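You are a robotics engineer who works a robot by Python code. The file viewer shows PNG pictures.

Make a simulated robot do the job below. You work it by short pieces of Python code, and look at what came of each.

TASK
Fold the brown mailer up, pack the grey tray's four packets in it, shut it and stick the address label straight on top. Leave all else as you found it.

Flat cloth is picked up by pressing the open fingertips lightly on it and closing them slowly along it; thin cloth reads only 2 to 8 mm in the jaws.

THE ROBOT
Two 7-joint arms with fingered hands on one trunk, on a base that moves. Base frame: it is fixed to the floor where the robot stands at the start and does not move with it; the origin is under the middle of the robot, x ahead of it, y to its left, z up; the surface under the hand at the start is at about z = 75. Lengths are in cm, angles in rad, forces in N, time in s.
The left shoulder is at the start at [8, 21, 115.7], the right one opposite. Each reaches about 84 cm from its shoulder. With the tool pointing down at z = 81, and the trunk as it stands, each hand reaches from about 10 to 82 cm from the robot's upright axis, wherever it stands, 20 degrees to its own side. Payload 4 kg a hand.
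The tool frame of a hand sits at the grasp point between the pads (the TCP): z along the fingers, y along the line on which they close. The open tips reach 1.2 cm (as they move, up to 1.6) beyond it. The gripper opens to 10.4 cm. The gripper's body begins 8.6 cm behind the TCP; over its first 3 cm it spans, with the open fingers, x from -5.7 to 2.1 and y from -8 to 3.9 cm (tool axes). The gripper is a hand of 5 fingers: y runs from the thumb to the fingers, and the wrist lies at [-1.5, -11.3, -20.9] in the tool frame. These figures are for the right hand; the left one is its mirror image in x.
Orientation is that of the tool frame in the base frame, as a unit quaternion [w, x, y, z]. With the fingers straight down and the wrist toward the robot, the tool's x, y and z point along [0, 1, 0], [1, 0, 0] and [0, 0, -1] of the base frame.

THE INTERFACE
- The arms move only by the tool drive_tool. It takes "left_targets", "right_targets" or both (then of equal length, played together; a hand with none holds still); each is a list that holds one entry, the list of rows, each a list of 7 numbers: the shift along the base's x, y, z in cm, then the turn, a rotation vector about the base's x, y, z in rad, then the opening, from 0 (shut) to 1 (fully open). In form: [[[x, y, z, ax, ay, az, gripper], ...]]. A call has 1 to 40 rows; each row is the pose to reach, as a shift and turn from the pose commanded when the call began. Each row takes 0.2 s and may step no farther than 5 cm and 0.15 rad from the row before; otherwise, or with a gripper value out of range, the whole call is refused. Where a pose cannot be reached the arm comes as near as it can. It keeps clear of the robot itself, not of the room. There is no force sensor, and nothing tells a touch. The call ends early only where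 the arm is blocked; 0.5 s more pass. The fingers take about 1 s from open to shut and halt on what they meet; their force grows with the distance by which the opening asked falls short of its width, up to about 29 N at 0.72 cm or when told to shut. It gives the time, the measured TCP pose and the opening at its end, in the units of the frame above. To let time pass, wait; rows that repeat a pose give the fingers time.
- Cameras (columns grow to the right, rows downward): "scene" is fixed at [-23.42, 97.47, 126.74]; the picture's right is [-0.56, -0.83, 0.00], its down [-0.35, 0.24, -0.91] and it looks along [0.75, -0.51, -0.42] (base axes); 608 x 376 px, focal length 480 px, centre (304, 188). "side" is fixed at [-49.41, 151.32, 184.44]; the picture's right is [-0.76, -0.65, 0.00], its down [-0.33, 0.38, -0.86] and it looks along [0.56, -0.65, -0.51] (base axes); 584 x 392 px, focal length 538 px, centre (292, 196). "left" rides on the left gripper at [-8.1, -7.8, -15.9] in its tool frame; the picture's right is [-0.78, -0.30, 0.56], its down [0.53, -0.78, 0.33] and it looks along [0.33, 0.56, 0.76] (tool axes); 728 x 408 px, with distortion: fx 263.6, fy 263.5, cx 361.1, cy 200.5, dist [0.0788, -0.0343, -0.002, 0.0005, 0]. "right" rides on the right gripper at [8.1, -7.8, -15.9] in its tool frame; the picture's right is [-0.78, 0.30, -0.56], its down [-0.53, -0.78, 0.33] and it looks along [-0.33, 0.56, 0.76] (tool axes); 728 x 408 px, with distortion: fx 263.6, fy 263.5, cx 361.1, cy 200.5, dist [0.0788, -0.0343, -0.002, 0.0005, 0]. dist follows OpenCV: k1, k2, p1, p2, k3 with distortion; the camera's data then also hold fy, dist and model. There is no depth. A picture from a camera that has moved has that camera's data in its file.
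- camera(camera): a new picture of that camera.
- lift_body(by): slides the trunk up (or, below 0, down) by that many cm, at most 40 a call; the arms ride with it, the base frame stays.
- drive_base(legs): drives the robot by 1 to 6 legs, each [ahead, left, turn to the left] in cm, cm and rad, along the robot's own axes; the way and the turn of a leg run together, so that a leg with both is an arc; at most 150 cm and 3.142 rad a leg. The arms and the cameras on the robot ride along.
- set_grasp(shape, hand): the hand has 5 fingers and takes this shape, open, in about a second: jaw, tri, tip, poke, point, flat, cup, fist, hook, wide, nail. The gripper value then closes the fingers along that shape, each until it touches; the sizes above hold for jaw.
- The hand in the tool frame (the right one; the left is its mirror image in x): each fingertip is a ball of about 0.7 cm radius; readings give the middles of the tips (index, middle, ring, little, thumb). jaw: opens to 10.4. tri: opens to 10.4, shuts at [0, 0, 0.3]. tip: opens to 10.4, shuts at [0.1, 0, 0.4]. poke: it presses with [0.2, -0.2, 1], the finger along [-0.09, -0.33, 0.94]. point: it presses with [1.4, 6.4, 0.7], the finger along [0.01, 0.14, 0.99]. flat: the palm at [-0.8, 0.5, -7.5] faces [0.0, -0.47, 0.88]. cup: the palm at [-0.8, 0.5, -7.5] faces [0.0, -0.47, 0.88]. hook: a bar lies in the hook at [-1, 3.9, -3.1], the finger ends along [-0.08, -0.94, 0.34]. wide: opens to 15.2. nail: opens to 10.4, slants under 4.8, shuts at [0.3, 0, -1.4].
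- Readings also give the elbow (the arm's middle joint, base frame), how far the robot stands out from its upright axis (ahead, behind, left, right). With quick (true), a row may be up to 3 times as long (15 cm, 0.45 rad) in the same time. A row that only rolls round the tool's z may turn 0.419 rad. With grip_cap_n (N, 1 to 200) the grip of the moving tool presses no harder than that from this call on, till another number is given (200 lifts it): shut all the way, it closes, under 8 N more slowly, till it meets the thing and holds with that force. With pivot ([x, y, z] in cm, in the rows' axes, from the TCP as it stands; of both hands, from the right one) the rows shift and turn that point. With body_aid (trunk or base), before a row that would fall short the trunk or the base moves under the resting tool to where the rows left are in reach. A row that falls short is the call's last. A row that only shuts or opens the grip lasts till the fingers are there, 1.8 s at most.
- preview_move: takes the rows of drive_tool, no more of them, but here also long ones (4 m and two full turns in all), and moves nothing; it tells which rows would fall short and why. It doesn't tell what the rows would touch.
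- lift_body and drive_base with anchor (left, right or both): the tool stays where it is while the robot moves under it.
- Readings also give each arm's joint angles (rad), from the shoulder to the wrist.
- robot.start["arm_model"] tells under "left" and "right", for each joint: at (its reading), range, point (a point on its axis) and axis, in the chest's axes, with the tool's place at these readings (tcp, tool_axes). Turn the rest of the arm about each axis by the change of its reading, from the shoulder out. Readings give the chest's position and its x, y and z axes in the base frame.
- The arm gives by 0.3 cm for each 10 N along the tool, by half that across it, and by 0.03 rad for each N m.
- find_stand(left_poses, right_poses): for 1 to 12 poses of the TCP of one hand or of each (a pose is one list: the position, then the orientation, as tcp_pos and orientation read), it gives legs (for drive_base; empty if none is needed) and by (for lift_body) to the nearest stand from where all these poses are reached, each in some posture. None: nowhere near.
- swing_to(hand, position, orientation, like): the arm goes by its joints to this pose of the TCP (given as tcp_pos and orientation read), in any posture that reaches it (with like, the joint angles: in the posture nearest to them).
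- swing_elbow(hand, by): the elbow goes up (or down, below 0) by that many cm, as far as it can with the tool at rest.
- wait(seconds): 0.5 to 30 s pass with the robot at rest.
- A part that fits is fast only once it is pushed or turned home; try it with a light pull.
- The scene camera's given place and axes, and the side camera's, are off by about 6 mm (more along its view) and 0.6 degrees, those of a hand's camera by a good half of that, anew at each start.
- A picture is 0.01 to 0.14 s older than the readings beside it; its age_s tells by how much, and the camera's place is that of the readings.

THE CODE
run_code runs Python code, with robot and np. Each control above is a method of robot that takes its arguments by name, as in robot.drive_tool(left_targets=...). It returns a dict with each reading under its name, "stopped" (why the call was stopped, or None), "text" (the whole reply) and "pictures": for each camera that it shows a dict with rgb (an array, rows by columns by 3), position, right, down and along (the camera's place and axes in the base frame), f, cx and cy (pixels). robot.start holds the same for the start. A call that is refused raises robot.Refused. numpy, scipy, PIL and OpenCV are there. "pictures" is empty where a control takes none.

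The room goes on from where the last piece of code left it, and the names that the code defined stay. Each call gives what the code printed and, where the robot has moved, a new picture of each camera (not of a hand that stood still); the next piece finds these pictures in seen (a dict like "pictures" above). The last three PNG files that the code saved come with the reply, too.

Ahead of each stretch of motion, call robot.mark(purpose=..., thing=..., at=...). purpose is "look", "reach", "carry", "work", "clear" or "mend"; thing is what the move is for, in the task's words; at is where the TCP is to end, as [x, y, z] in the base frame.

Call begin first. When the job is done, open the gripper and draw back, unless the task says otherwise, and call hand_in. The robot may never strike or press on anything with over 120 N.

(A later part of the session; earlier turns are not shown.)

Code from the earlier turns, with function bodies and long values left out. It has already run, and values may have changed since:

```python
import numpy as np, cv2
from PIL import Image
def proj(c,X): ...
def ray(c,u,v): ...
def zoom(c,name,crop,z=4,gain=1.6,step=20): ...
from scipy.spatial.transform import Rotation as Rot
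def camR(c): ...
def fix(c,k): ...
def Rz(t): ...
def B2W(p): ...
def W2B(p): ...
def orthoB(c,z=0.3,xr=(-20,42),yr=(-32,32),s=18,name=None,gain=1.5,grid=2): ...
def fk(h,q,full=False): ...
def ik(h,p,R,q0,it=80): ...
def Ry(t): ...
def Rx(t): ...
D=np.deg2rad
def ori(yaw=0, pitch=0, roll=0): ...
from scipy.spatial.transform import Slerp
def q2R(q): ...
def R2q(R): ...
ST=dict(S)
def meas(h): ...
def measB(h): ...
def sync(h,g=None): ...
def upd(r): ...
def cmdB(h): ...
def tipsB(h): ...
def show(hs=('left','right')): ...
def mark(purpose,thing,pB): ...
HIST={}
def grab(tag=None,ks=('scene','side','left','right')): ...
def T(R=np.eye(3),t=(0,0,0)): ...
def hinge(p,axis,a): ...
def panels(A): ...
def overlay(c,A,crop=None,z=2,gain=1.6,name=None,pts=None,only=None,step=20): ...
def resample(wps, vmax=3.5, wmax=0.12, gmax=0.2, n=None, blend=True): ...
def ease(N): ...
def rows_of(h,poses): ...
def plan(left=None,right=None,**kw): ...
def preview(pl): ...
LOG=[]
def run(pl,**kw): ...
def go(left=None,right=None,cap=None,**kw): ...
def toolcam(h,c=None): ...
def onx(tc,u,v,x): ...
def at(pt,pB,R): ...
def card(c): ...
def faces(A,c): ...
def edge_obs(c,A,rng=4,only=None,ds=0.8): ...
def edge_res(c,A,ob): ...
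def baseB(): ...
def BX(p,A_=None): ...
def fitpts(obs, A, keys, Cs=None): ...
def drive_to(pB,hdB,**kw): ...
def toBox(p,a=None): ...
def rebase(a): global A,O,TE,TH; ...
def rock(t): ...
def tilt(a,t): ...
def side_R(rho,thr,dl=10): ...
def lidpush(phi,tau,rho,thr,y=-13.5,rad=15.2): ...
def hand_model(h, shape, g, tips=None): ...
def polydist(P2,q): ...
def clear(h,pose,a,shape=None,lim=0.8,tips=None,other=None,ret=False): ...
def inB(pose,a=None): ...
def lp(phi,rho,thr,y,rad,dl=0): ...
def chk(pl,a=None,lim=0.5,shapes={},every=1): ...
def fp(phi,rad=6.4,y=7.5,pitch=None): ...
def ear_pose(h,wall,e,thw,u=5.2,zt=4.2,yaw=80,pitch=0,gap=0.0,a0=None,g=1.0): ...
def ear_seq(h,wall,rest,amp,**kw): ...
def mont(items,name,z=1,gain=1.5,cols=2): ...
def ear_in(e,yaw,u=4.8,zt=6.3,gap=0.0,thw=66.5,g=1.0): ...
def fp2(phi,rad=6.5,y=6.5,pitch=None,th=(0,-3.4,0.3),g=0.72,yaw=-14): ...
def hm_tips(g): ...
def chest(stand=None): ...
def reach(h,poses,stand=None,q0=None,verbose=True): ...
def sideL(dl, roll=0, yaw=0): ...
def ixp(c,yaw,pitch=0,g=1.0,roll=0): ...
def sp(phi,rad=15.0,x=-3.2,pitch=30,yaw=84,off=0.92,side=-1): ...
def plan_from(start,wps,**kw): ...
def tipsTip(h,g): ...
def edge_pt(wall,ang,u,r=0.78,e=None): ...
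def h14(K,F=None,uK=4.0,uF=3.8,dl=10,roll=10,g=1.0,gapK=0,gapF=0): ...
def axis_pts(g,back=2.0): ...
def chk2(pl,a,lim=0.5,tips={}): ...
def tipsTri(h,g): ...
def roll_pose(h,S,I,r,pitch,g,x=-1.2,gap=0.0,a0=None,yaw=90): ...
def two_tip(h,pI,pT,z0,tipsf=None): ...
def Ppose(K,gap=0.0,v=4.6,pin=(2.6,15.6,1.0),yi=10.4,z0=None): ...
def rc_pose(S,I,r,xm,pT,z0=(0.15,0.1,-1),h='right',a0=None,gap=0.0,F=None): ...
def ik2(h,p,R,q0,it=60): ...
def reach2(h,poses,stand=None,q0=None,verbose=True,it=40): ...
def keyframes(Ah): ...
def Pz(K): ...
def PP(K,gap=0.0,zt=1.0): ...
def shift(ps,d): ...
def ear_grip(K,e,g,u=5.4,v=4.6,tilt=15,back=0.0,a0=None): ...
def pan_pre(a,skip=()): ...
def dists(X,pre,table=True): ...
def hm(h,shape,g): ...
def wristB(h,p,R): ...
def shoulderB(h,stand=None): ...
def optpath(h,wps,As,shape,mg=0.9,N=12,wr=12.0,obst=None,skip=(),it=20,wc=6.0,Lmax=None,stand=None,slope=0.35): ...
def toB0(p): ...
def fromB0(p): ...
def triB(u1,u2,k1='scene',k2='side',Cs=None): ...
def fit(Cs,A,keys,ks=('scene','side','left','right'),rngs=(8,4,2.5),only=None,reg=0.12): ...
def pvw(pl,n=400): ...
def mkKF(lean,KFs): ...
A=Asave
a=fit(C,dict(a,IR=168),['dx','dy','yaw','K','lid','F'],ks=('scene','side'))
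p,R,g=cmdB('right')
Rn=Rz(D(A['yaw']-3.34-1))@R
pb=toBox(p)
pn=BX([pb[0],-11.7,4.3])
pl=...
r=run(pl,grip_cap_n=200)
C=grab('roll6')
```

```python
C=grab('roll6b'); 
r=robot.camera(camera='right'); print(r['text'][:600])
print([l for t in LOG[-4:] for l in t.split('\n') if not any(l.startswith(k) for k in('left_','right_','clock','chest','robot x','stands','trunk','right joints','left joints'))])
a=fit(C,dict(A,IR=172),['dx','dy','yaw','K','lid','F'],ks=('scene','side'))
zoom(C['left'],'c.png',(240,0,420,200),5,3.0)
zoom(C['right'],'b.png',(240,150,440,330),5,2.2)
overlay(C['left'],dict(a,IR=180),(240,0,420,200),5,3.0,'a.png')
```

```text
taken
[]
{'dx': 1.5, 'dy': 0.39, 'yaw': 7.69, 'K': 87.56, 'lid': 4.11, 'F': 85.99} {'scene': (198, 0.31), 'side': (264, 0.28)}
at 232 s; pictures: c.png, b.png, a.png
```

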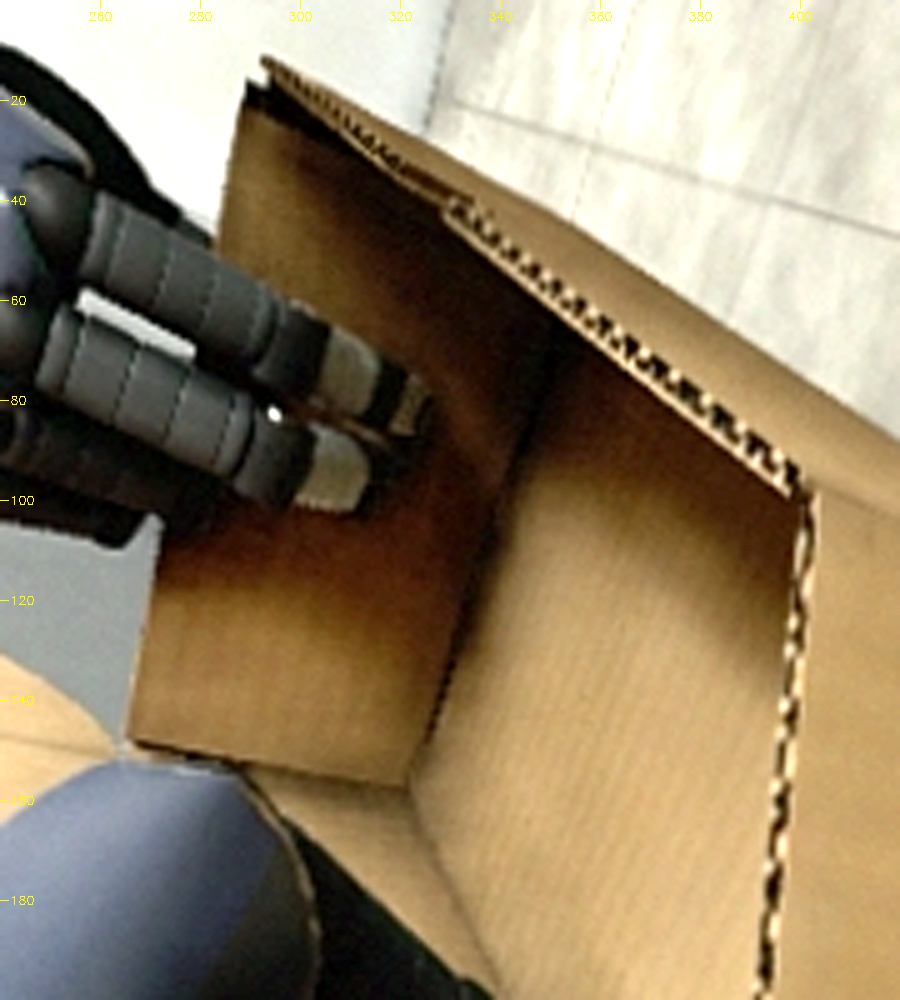

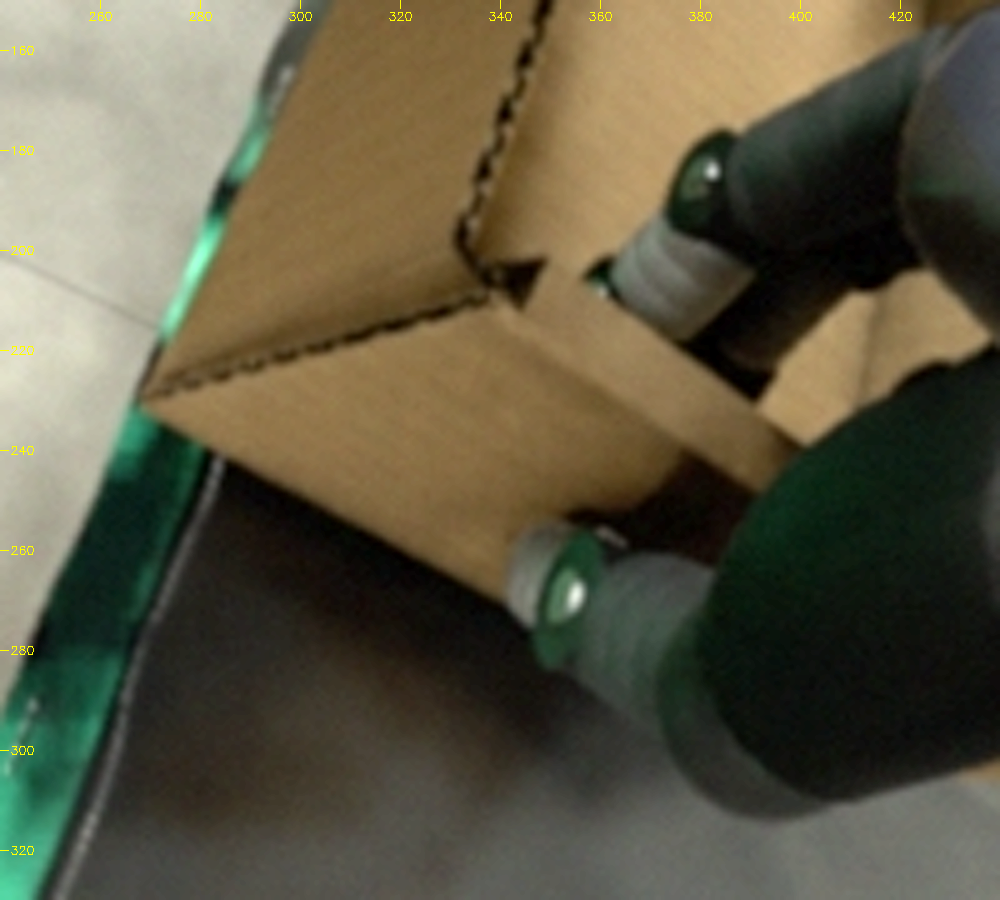

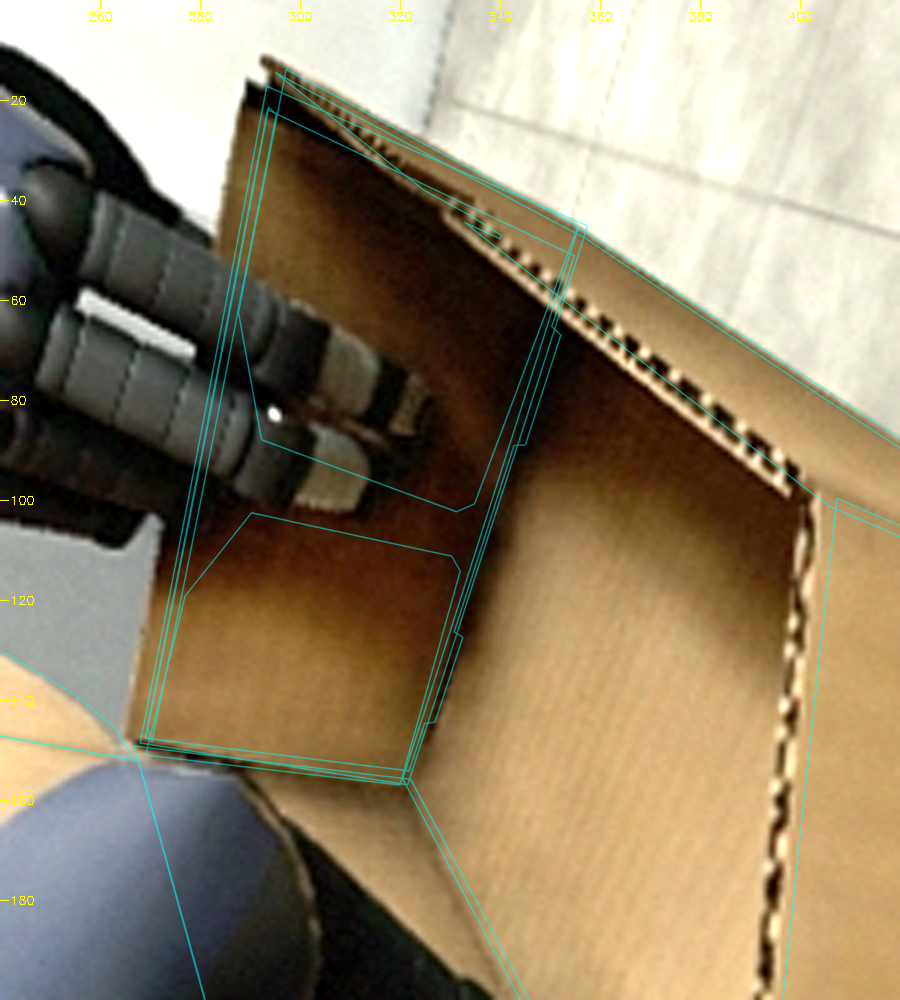

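```python
p,R,g=cmdB('right')
mark('work','the mailer\'s right wall, its top pressed down into the slots',p+[0,0,-0.7])
pl={'right':[(p+[0,0,-0.35],R,0.0),(p+[0,0,-0.7],R,0.0),(p+[0,0,-0.7],R,0.0)]}
r=run(pl); print(r['text']); print([k for k in r.keys()]); show(('right',))
C=grab('roll7')
zoom(C['left'],'c.png',(240,0,420,200),5,3.0)
zoom(C['right'],'b.png',(240,150,440,330),5,2.2)
```

```text
clock: 232.4
left_tcp_pos: [30.84, 22.06, 80.2]
left_orientation: [0.003, 0.972, 0.002, 0.237]
left_gripper_width: 0.01
left_shape: tip
left_fingertips: [[-0.22, 0.46, 0.34], [0.8, -0.18, -5.84], [2.5, -0.42, -6.63], [3.78, -0.59, -6.99], [-0.15, -0.73, 0.3]]
left_joint angles: [1.407, 0.482, -1.309, 1.812, 1.134, -1.435, -1.63]
left_elbow: [-5.32, 35.09, 88.03]
right_tcp_pos: [30.98, -1.62, 79.22]
right_orientation: [0.101, -0.066, 0.993, -0.004]
right_gripper_width: 1.57
right_shape: tri
right_fingertips: [[0.82, 1.06, 0.17], [-0.8, 1.21, 0.11], [-2.42, -0.33, -6.56], [-3.7, -0.49, -7.12], [0.13, -1.18, 0.15]]
right_joint angles: [-0.895, 0.532, 0.956, 1.625, 0.229, -1.848, -1.695]
right_elbow: [2.22, -8.09, 88.11]
right joints allow a turn about the tool's z of: [1.047, -0.349]
trunk travel left (down, up): [-52.2, 31.8]
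robot x, y, heading: [-13.06, 0.91, 0.011]
stands out: [48.5, 27.0, 40.8, 30.0]
chest position: [-13.14, 0.82, 114.82]
chest axes: [[0.9999, 0.0117, -0.0004], [-0.0117, 0.9999, -0.0008], [0.0004, 0.0008, 1.0]]
['stopped', 'text', 'clock', 'left_tcp_pos', 'left_orientation', 'left_gripper_width', 'left_shape', 'left_fingertips', 'left_joint angles', 'left_elbow', 'right_tcp_pos', 'right_orientation', 'right_gripper_width', 'right_shape', 'right_fingertips', 'right_joint angles', 'right_elbow', "right joints allow a turn about the tool's z of", 'trunk travel left (down, up)', 'robot x, y, heading', 'stands out', 'chest position', 'chest axes', 'pictures']
right tri tcpB [  0.76 -11.36   4.22] err [-0.07  0.    0.62] rot err [-0.011 -0.012  0.006] w 1.57
   tips tool [[0.82, 1.06, 0.17], [-0.8, 1.21, 0.11], [-2.42, -0.33, -6.56], [-3.7, -0.49, -7.12], [0.13, -1.18, 0.15]]
   tips B [[-0.06, -10.35, 3.87], [1.5, -10.11, 4.25], [1.83, -11.49, 11.14], [2.98, -11.57, 11.94], [0.73, -12.55, 4.07]]
   q [-0.895, 0.532, 0.956, 1.625, 0.229, -1.848, -1.695] elbowB [-28.4 -15.6  13.1]
base [-42.9  -5.4] -0.066 chest z 114.82 t 232.4
at 232 s; pictures: scene, side, c.png, b.png
```

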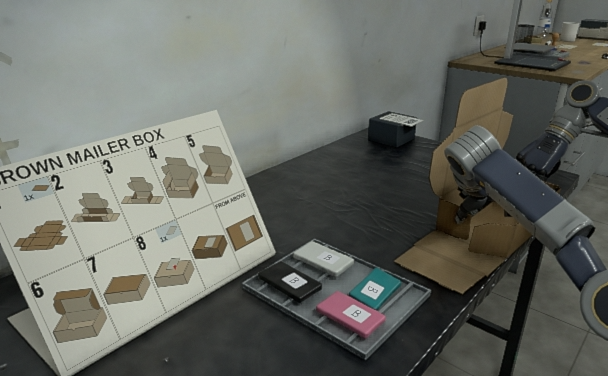

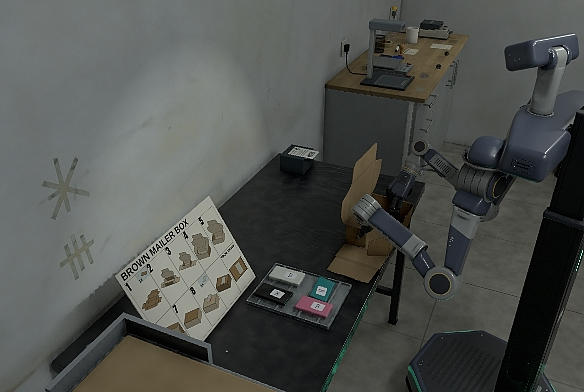

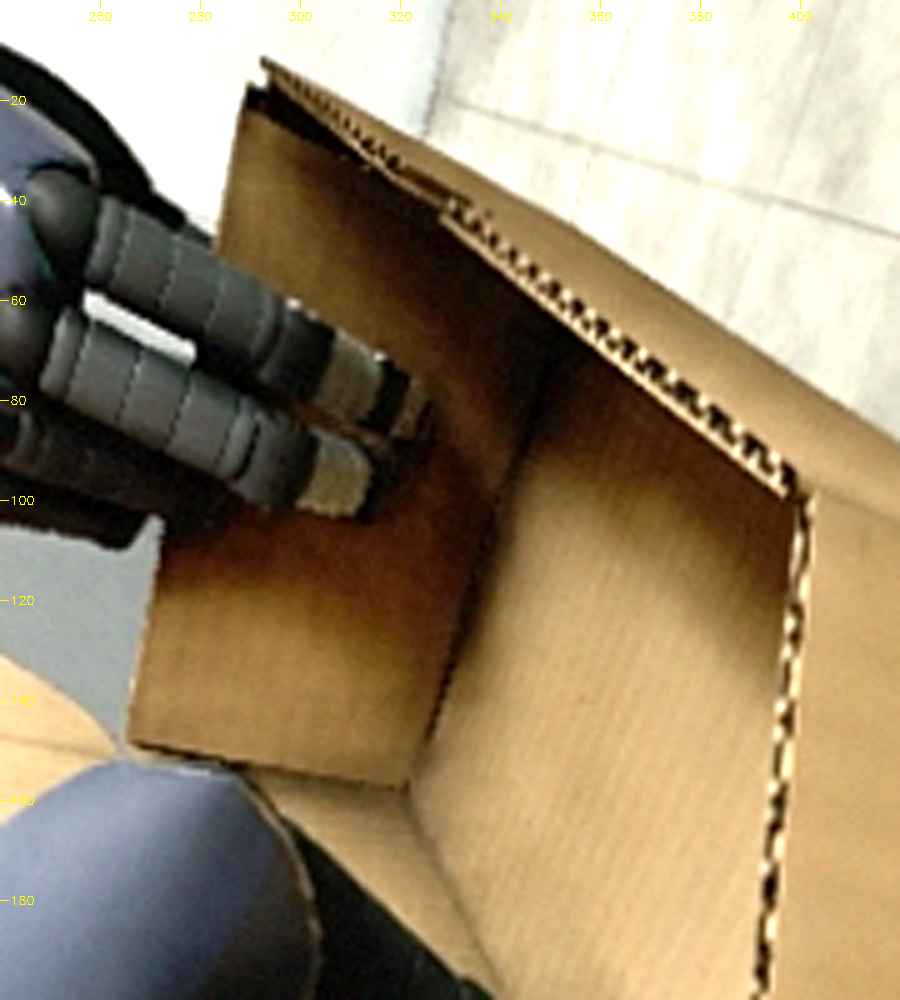

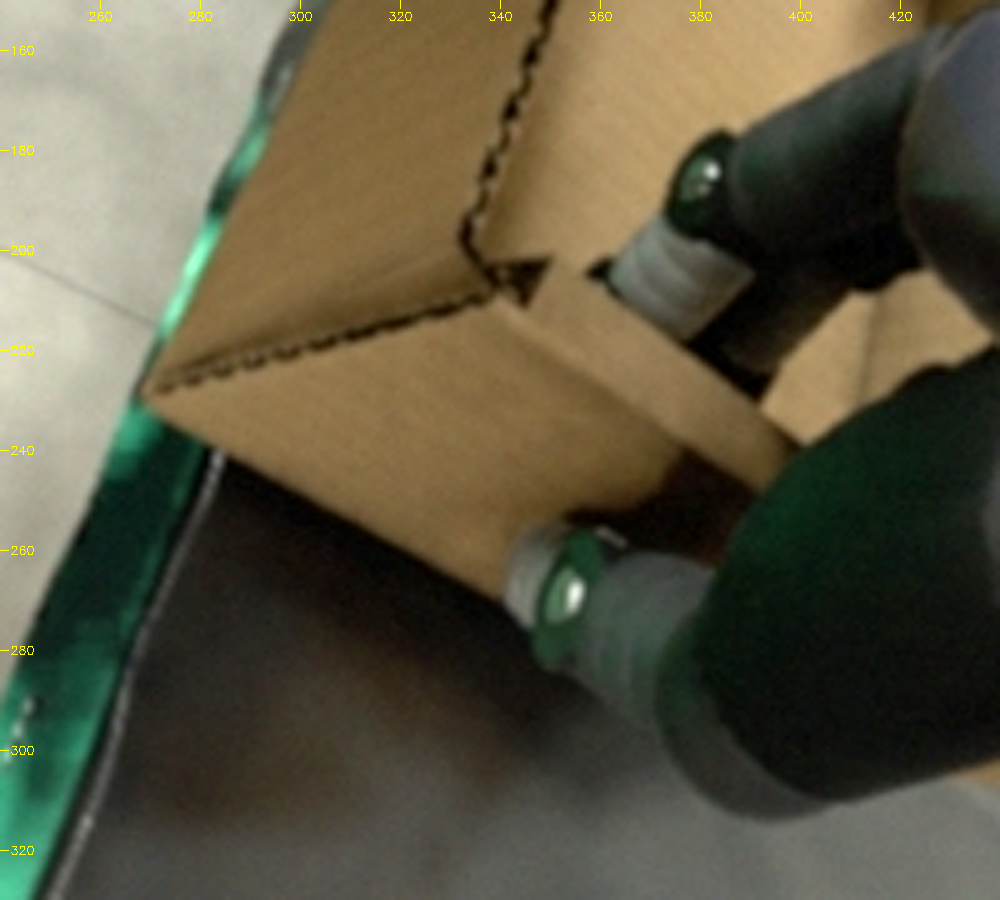

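```python
p,R,g=cmdB('right')
mark('work','the mailer\'s right wall, checking that its tabs hold',p+[0,0,0.7])
pl={'right':[(p+[0,0,0.4],R,0.1),(p+[0,0,0.7],R,0.3),(p+[0,0,0.7],R,0.3)]}
r=run(pl); show(('right',))
C=grab('roll8')
zoom(C['left'],'c.png',(240,0,420,200),5,3.5)
zoom(C['right'],'b.png',(240,150,440,330),5,2.2)
```

```text
right tri tcpB [  0.75 -11.33   4.33] err [-0.09  0.04  0.03] rot err [-0.002 -0.     0.003] w 3.3
   tips tool [[0.78, 2.31, 0.4], [-0.8, 2.25, 0.36], [-2.5, -0.8, -5.64], [-3.65, -0.96, -6.19], [0.08, -2.5, 0.29]]
   tips B [[-0.06, -9.07, 3.76], [1.49, -9.04, 4.1], [2.17, -11.99, 10.35], [3.2, -12.09, 11.11], [0.85, -13.83, 4.06]]
   q [-0.89, 0.536, 0.956, 1.627, 0.234, -1.861, -1.689] elbowB [-28.2 -15.7  13.5]
base [-42.9  -5.4] -0.066 chest z 114.7 t 234.2
at 234 s; pictures: scene, right, side, c.png, b.png
```

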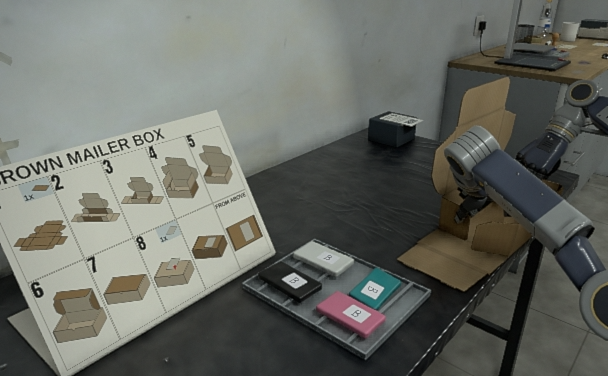

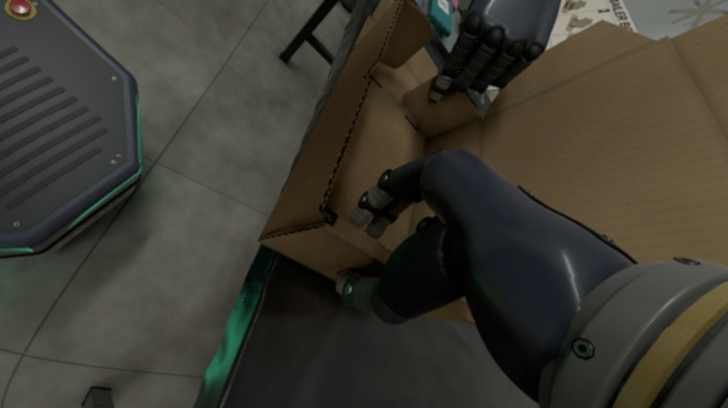

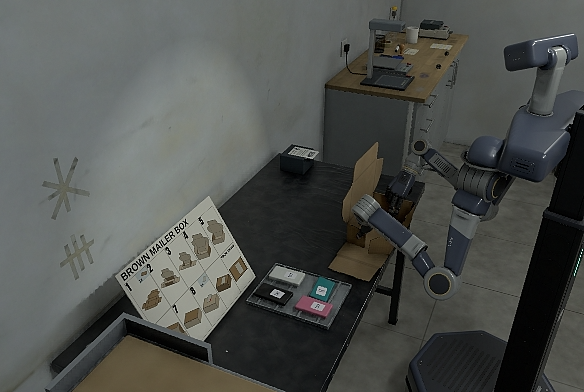

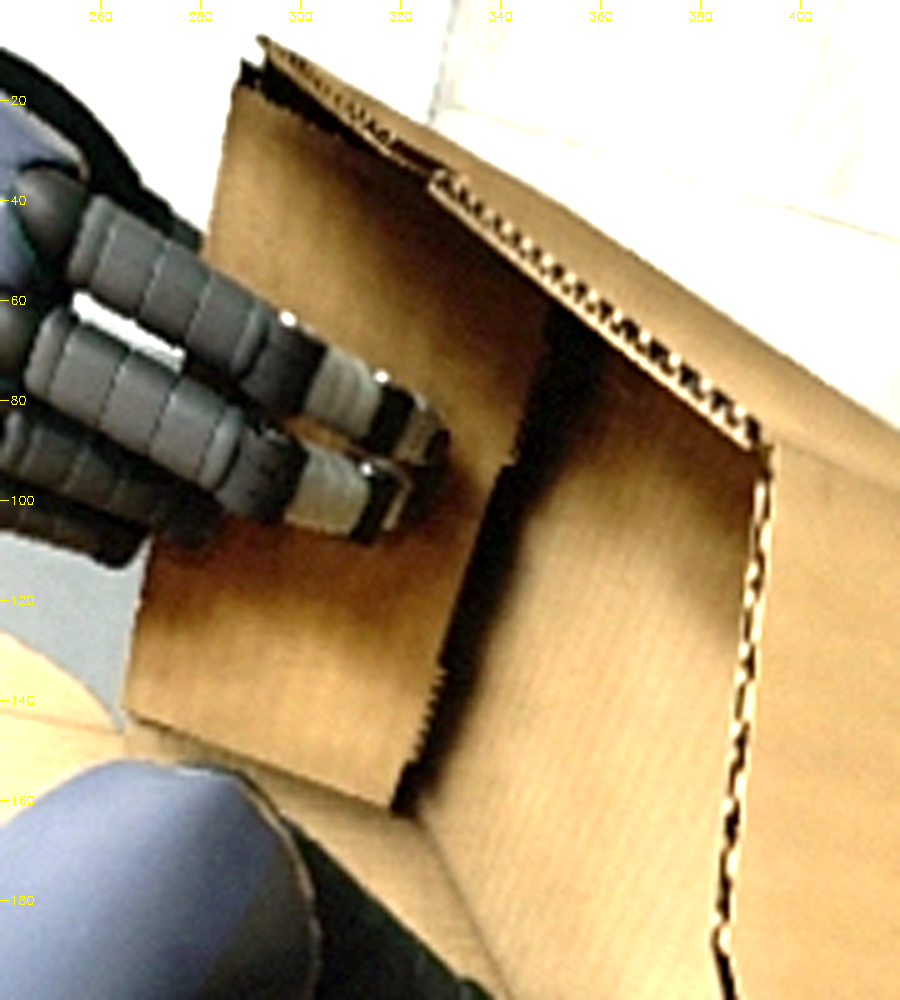

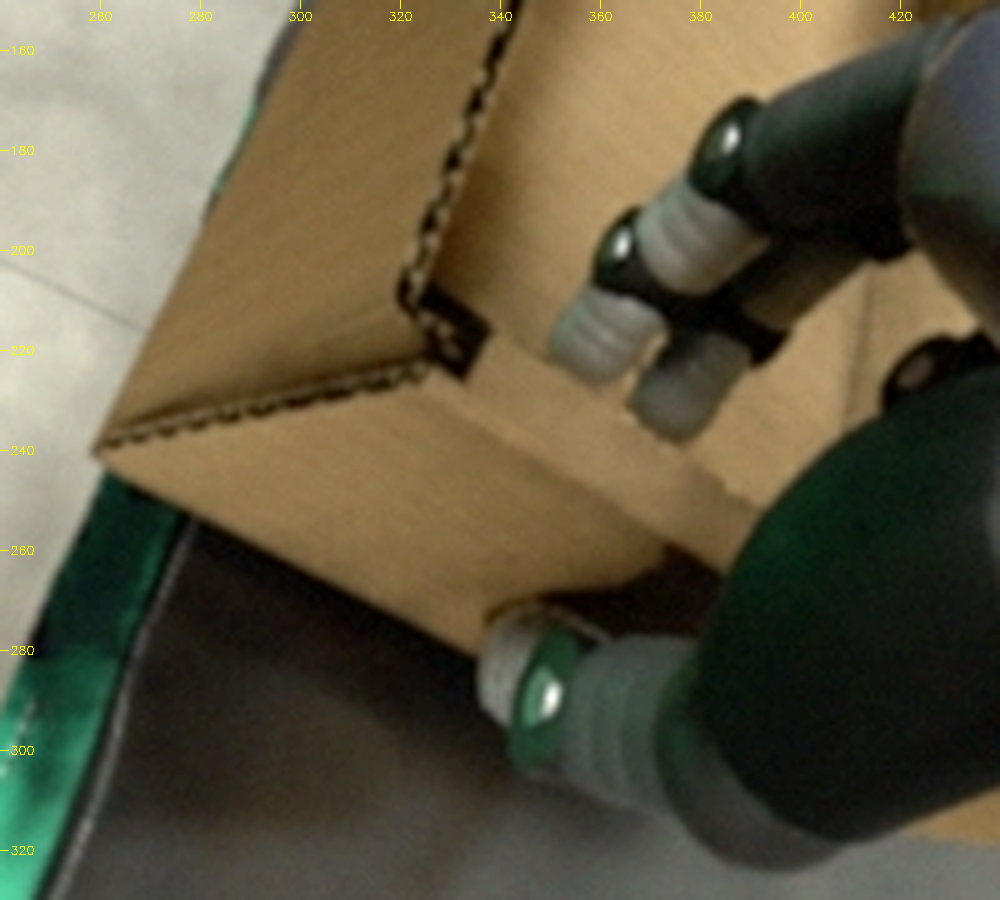

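```python
mont([(HIST[k]['left'],(305,85,355,170)) for k in('roll5b','roll6','roll7','roll8')],'a.png',z=8,gain=4.0,cols=4)
mont([(HIST[k]['right'],(320,190,380,240)) for k in('roll5b','roll6','roll7','roll8')],'b.png',z=10,gain=2.2,cols=2)
mont([(HIST[k]['left'],(255,0,315,160)) for k in('roll5b','roll6','roll7','roll8')],'c.png',z=6,gain=2.5,cols=4)
```

```text
at 234 s; pictures: a.png, b.png, c.png
```

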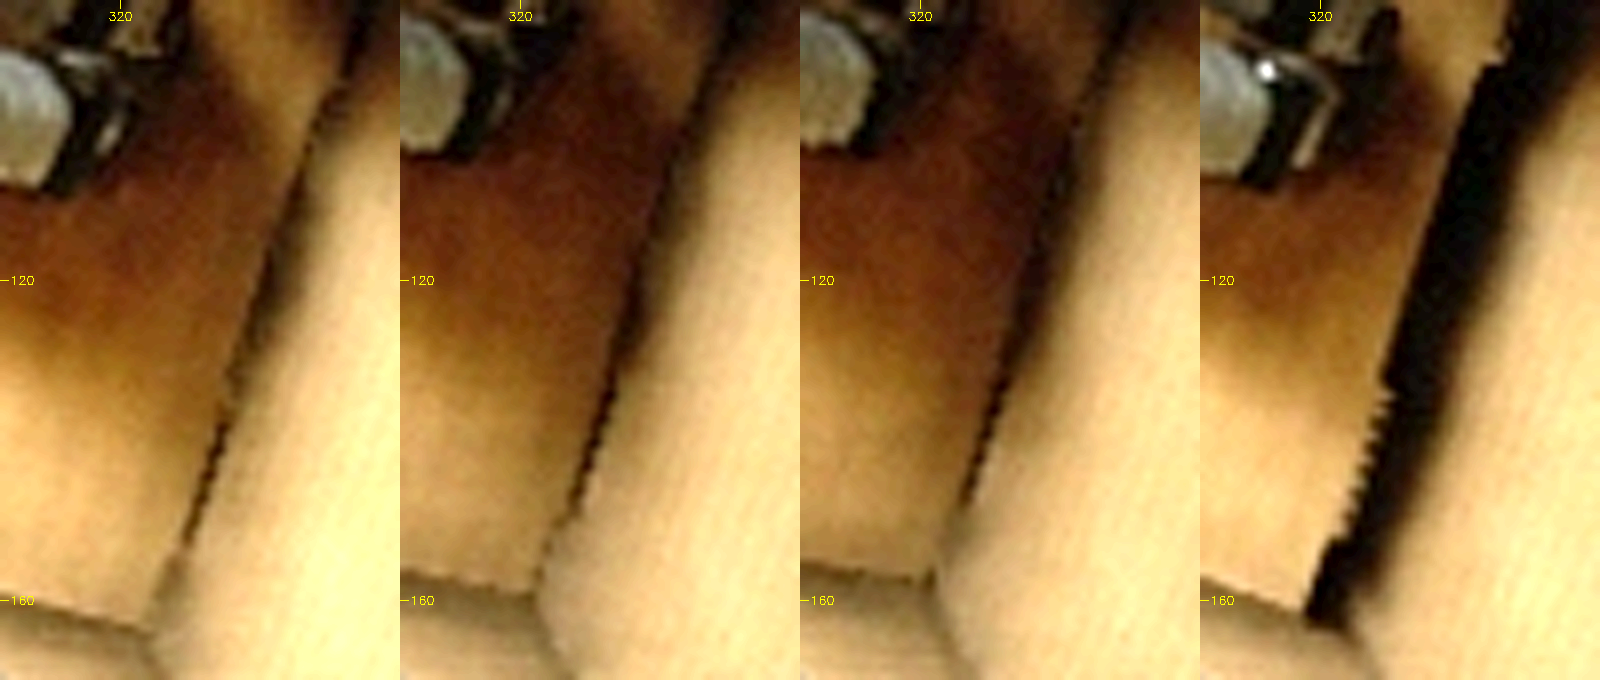

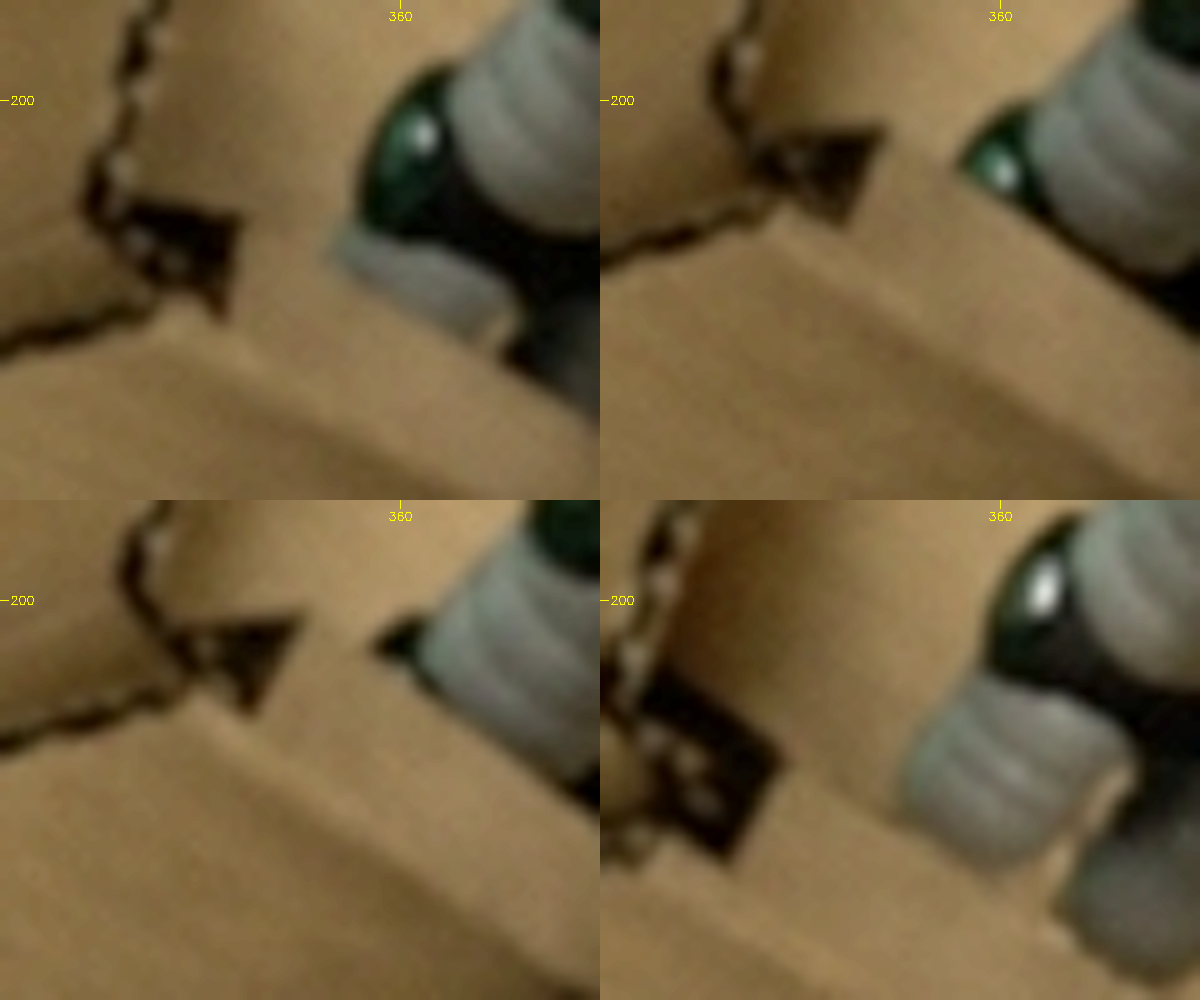

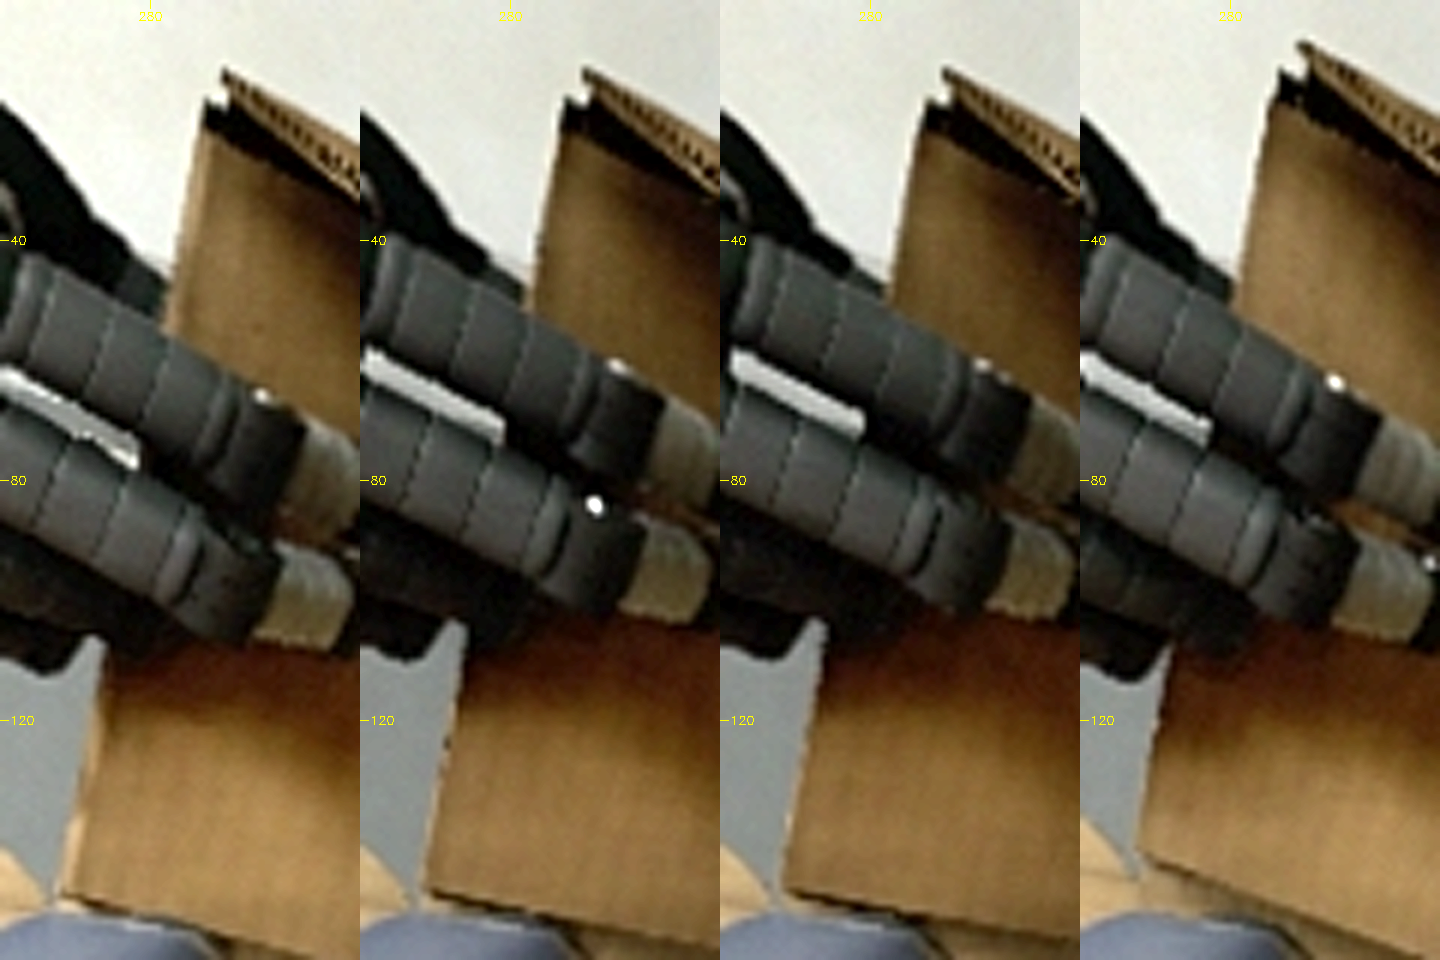

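```python
def slotpts(a,s=-1,y=11.45,z=0.3): return [BX([x,s*y,z],a) for x in(-5.6,-2.5,2.5,5.6)]
AF={}
ims=[]
for k,I in(('ear_up',75),('roll4',105),('roll5b',165),('roll7',178),('roll8',150)):
    st=dict(A,IR=I); 
    if k=='ear_up': st.update(dx=-0.3,dy=0.15,yaw=0,K=85.5)
    if k=='roll4': st.update(dx=0.4,dy=1.0,yaw=3.3)
    AF[k]=fit(HIST[k],st,['dx','dy','yaw','K','lid'],ks=('scene','side'))
    c=HIST[k]['left']; crop=(305,50,365,170)
    im=zoom(c,None,crop,5,9.0 if I<120 else 4.0,40)
    for p in slotpts(AF[k])+[BX([7.55,-11.3,0.3],AF[k])]:
        uv=(proj(c,B2W(p))-crop[:2]+0.5)*5; cv2.circle(im,(int(uv[0]),int(uv[1])),2,(0,255,255),-1)
    ims.append(im)
Image.fromarray(np.hstack(ims)).save('a.png')
c=HIST['roll7']['left']; print(W2B(c['position']))
for k,pts in(('roll5b',[(333,137),(328.3,153)]),('roll6',[(331.5,133),(326.5,149.5)]),('roll7',[(330.5,132),(325.7,148)])):
    c=HIST[k]['left']
    for u in pts:
        d=ray(c,*u); o=np.array(c['position']); p=o+d*(75.3-o[2])/d[2]; print(k,np.round(toBox(W2B(p),AF.get(k,AF['roll7'])),2))
```

```text
{'dx': -0.31, 'dy': 0.15, 'yaw': -0.15, 'K': 85.12, 'lid': 3.65} {'scene': (195, 0.32), 'side': (270, 0.24)}
{'dx': 0.4, 'dy': 0.98, 'yaw': 3.3, 'K': 87.66, 'lid': 3.73} {'scene': (195, 0.33), 'side': (263, 0.24)}
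{'dx': 1.5, 'dy': 0.52, 'yaw': 7.95, 'K': 87.71, 'lid': 3.98} {'scene': (196, 0.33), 'side': (265, 0.26)}
{'dx': 1.48, 'dy': 0.36, 'yaw': 7.72, 'K': 87.67, 'lid': 4.01} {'scene': (194, 0.34), 'side': (269, 0.27)}
{'dx': 1.43, 'dy': -0.6, 'yaw': 7.26, 'K': 87.01, 'lid': 4.46} {'scene': (201, 0.3), 'side': (266, 0.28)}
[-11.56534509  20.98937008  15.70136573]
roll5b [  3.44 -10.21   0.3 ]
roll5b [  5.86 -10.     0.3 ]
roll6 [  3.32 -10.97   0.3 ]
roll6 [  5.89 -10.82   0.3 ]
roll7 [  3.22 -11.48   0.3 ]
roll7 [  5.72 -11.35   0.3 ]
at 234 s; pictures: a.png
```

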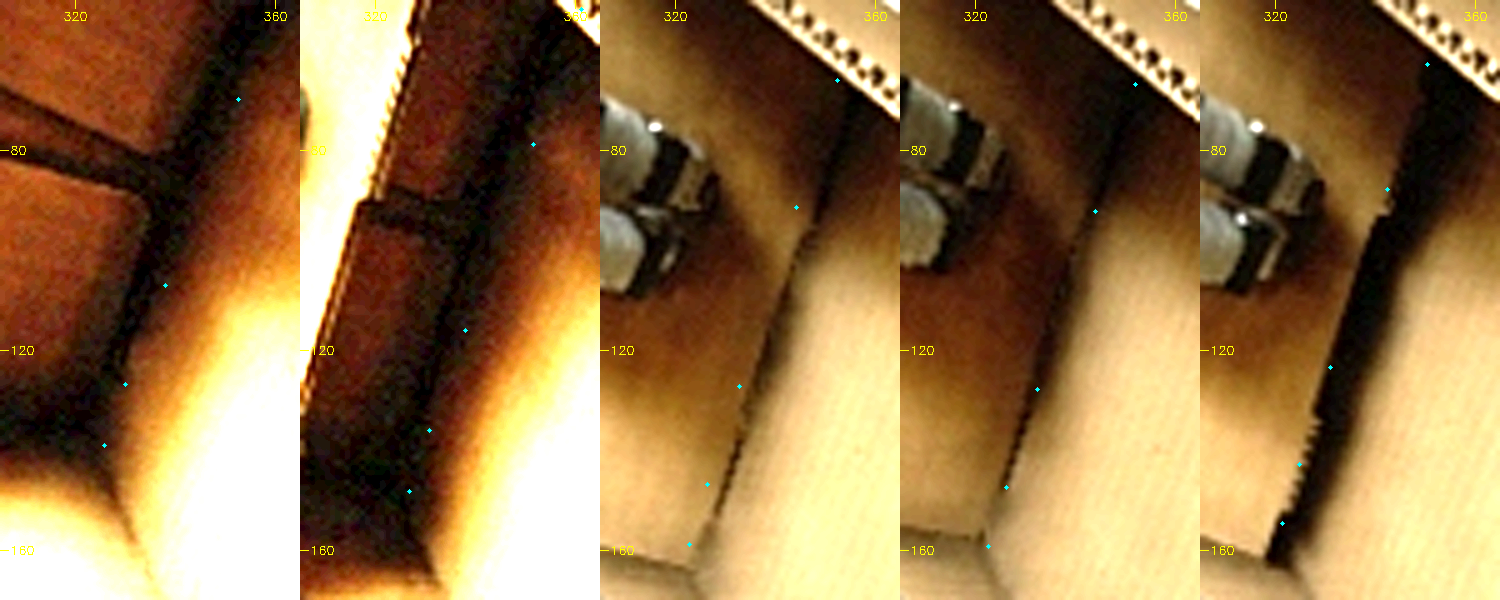

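```python
A.update({k:float(AF['roll8'][k]) for k in['dx','dy','yaw','K','lid']}); A.update(IR=153,F=86,SR=89)
p,R,g=cmdB('right'); print(np.round(toBox(p),2),clear('right',measB('right')+(0.3,),A,lim=0.6,tips=ST['right_fingertips']))
def wallgrip(h,x,z,g,pitch,lean,yo=0.0,a0=None):
    s=1 if h=='left' else -1
    R=Ry(D(-lean))@ori(-s*90,-pitch)
    return inB((at([0,0,0.35],[x,s*11.75+yo,z],R),R,g),a0 or A)
for pitch,lean,z in[(0,11,4),(10,18,3.0),(15,20,2.8),(15,25,2.6),(20,20,2.4),(25,20,2.0)]:
    ps=wallgrip('right',-1.5,z,0.08,pitch,lean); tp=np.array(tipsTri('right',0.08))
    print(pitch,lean,z,np.round(ps[1][:,2],2),'tips',np.round([toBox(ps[0]+ps[1]@t) for t in tp[[0,1,2,4]]],1).tolist())
    print('    ',clear('right',ps,dict(A,IR=180,SR=90,eKR=90,eFR=90),lim=0.4,tips=tp))
    _=reach2('right',[ps])
```

```text
[ -1.95 -10.6    4.3 ] thP-SR:-0.1 thT-SR:-0.0 thM-SR:-0.0 ixT-IR:0.0 mdT-IR:0.0 thP-eFR:0.4 thT-eFR:0.4
0 11 4 [ 0.19  0.02 -0.98] tips [[-2.3, -10.6, 3.8], [-0.6, -10.6, 4.1], [-0.2, -12.5, 10.2], [-1.5, -12.9, 4.0]]
     thT-SR:-0.1 ixT-IR:-0.1 mdT-IR:-0.1 rgM-IR:-0.1 rgM-rR:-0.0 thM-SR:0.1 thT-eFR:0.1
r [  1.4 -12.5   4.3] err 0.00 q [-0.23  0.41  0.12  1.57  0.63 -1.79 -1.51] margin 0.21@6 elbow [-26. -25.  11.]
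10 18 3.0 [ 0.32 -0.13 -0.94] tips [[-2.2, -10.7, 2.5], [-0.6, -10.7, 3.0], [-1.0, -11.5, 9.3], [-1.6, -12.8, 3.2]]
     thT-SR:-0.2 thP-SR:-0.1 thM-SR:-0.1 ixT-IR:-0.1 mdT-IR:-0.1 rgM-IR:-0.1 rgM-rR:-0.0
r [  1.3 -12.4   3.3] err 0.00 q [-0.61  0.35  0.44  1.69  0.34 -1.71 -1.57] margin 0.30@6 elbow [-30. -22.  11.]
15 20 2.8 [ 0.36 -0.21 -0.91] tips [[-2.2, -10.7, 2.2], [-0.6, -10.7, 2.8], [-1.2, -11.0, 9.1], [-1.6, -12.8, 3.1]]
     thP-SR:-0.3 thM-SR:-0.2 thT-SR:-0.2 ixT-IR:-0.1 mdT-IR:-0.1 thP-eFR:-0.1 thB-SR:-0.0
r [  1.3 -12.4   3.1] err 0.00 q [-0.73  0.33  0.51  1.72  0.22 -1.66 -1.56] margin 0.34@6 elbow [-31. -21.  11.]
15 25 2.6 [ 0.44 -0.21 -0.88] tips [[-2.1, -10.7, 1.9], [-0.6, -10.7, 2.7], [-1.8, -11.0, 8.9], [-1.6, -12.8, 2.9]]
     thP-SR:-0.3 thM-SR:-0.2 thT-SR:-0.2 thB-SR:-0.2 ixT-IR:-0.1 mdT-IR:-0.1 thP-eFR:-0.1
r [  1.3 -12.4   2.9] err 0.00 q [-0.78  0.26  0.54  1.78  0.24 -1.56 -1.57] margin 0.45@6 elbow [-33. -22.  10.]
20 20 2.4 [ 0.36 -0.3  -0.88] tips [[-2.1, -10.7, 1.7], [-0.5, -10.7, 2.3], [-1.2, -10.5, 8.6], [-1.6, -12.8, 2.7]]
     thB-SR:-0.6 thP-SR:-0.6 thB-rR:-0.6 thP-rR:-0.5 thP-eFR:-0.4 thM-SR:-0.4 thB-eFR:-0.3
r [  1.3 -12.3   2.7] err 0.00 q [-0.81  0.34  0.54  1.71  0.1  -1.65 -1.52] margin 0.36@6 elbow [-31. -20.  11.]
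25 20 2.0 [ 0.36 -0.38 -0.85] tips [[-2.1, -10.8, 1.2], [-0.5, -10.8, 1.8], [-1.1, -10.0, 8.1], [-1.7, -12.8, 2.4]]
     thB-SR:-1.2 thB-rR:-1.1 thP-SR:-1.1 thP-rR:-1.0 thB-eFR:-0.9 thP-eFR:-0.8 thB-IR:-0.5
r [  1.3 -12.3   2.3] err 0.00 q [-0.89  0.36  0.56  1.7  -0.02 -1.63 -1.48] margin 0.38@6 elbow [-31. -20.  11.]
at 234 s; pictures: none, as the robot has not moved
```

```python
ab=dict(A); ab.update({k:AF['roll7'][k] for k in('dx','dy','yaw')})
ps=wallgrip('right',-1.5,2.7,0.28,14,22,a0=ab)
pl=plan(right=[ps],wmax=0.08); pl['right'].append((ps[0],ps[1],0.0)); print(len(pl['right']))
if pvw(pl,200):
    mark('mend','the mailer\'s right inner wall, pressed out lower down',ps[0])
    r=run(pl); show(('right',))
    r=upd(robot.wait(seconds=1.0)); print([l for l in r['text'].split('\n') if not l.startswith(('left','right','chest','robot','trunk','stands'))]); show(('right',))
    C=grab('roll9')
    zoom(C['left'],'c.png',(240,0,420,200),5,3.5)
    zoom(C['right'],'b.png',(240,150,440,330),5,2.2)
```

```text
6
every row is in reach
right fingertips at the last pose, as now bent (base frame): [[30.7, 0.4, 76.7], [32.2, 0.8, 77.3], [31.6, -0.9, 84.1], [32.4, -0.7, 85.0], [32.0, -4.0, 78.1]]
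right tri tcpB [  1.45 -11.55   2.87] err [ 0.02 -0.13 -0.14] rot err [-0.001  0.002  0.006] w 2.45
   tips tool [[0.81, 1.82, 0.38], [-0.96, 1.57, 0.35], [-2.4, -0.78, -5.71], [-3.58, -0.76, -6.33], [0.09, -1.57, 0.25]]
   tips B [[0.77, -9.95, 1.82], [2.4, -9.96, 2.56], [1.46, -10.91, 9.08], [2.3, -10.62, 10.07], [1.54, -13.13, 2.97]]
   q [-1.045, 0.398, 0.895, 1.73, 0.12, -1.639, -1.688] elbowB [-31.8 -17.4  11.2]
base [-42.9  -5.4] -0.066 chest z 114.68 t 236.3
['clock: 237.3']
right tri tcpB [  1.42 -11.54   2.91] err [-0.01 -0.13 -0.1 ] rot err [-0.01   0.003  0.008] w 1.32
   tips tool [[0.83, 0.71, -0.02], [-0.88, 0.76, -0.07], [-2.65, -0.2, -6.01], [-3.59, -0.69, -6.89], [0.05, -1.23, 0.09]]
   tips B [[0.62, -10.96, 2.45], [2.17, -10.67, 3.12], [1.51, -10.2, 9.34], [2.06, -10.37, 10.6], [1.47, -12.76, 3.1]]
   q [-1.045, 0.4, 0.89, 1.73, 0.11, -1.642, -1.688] elbowB [-31.8 -17.4  11.2]
base [-42.9  -5.4] -0.066 chest z 114.68 t 237.3
at 237 s; pictures: scene, right, side, c.png, b.png
```

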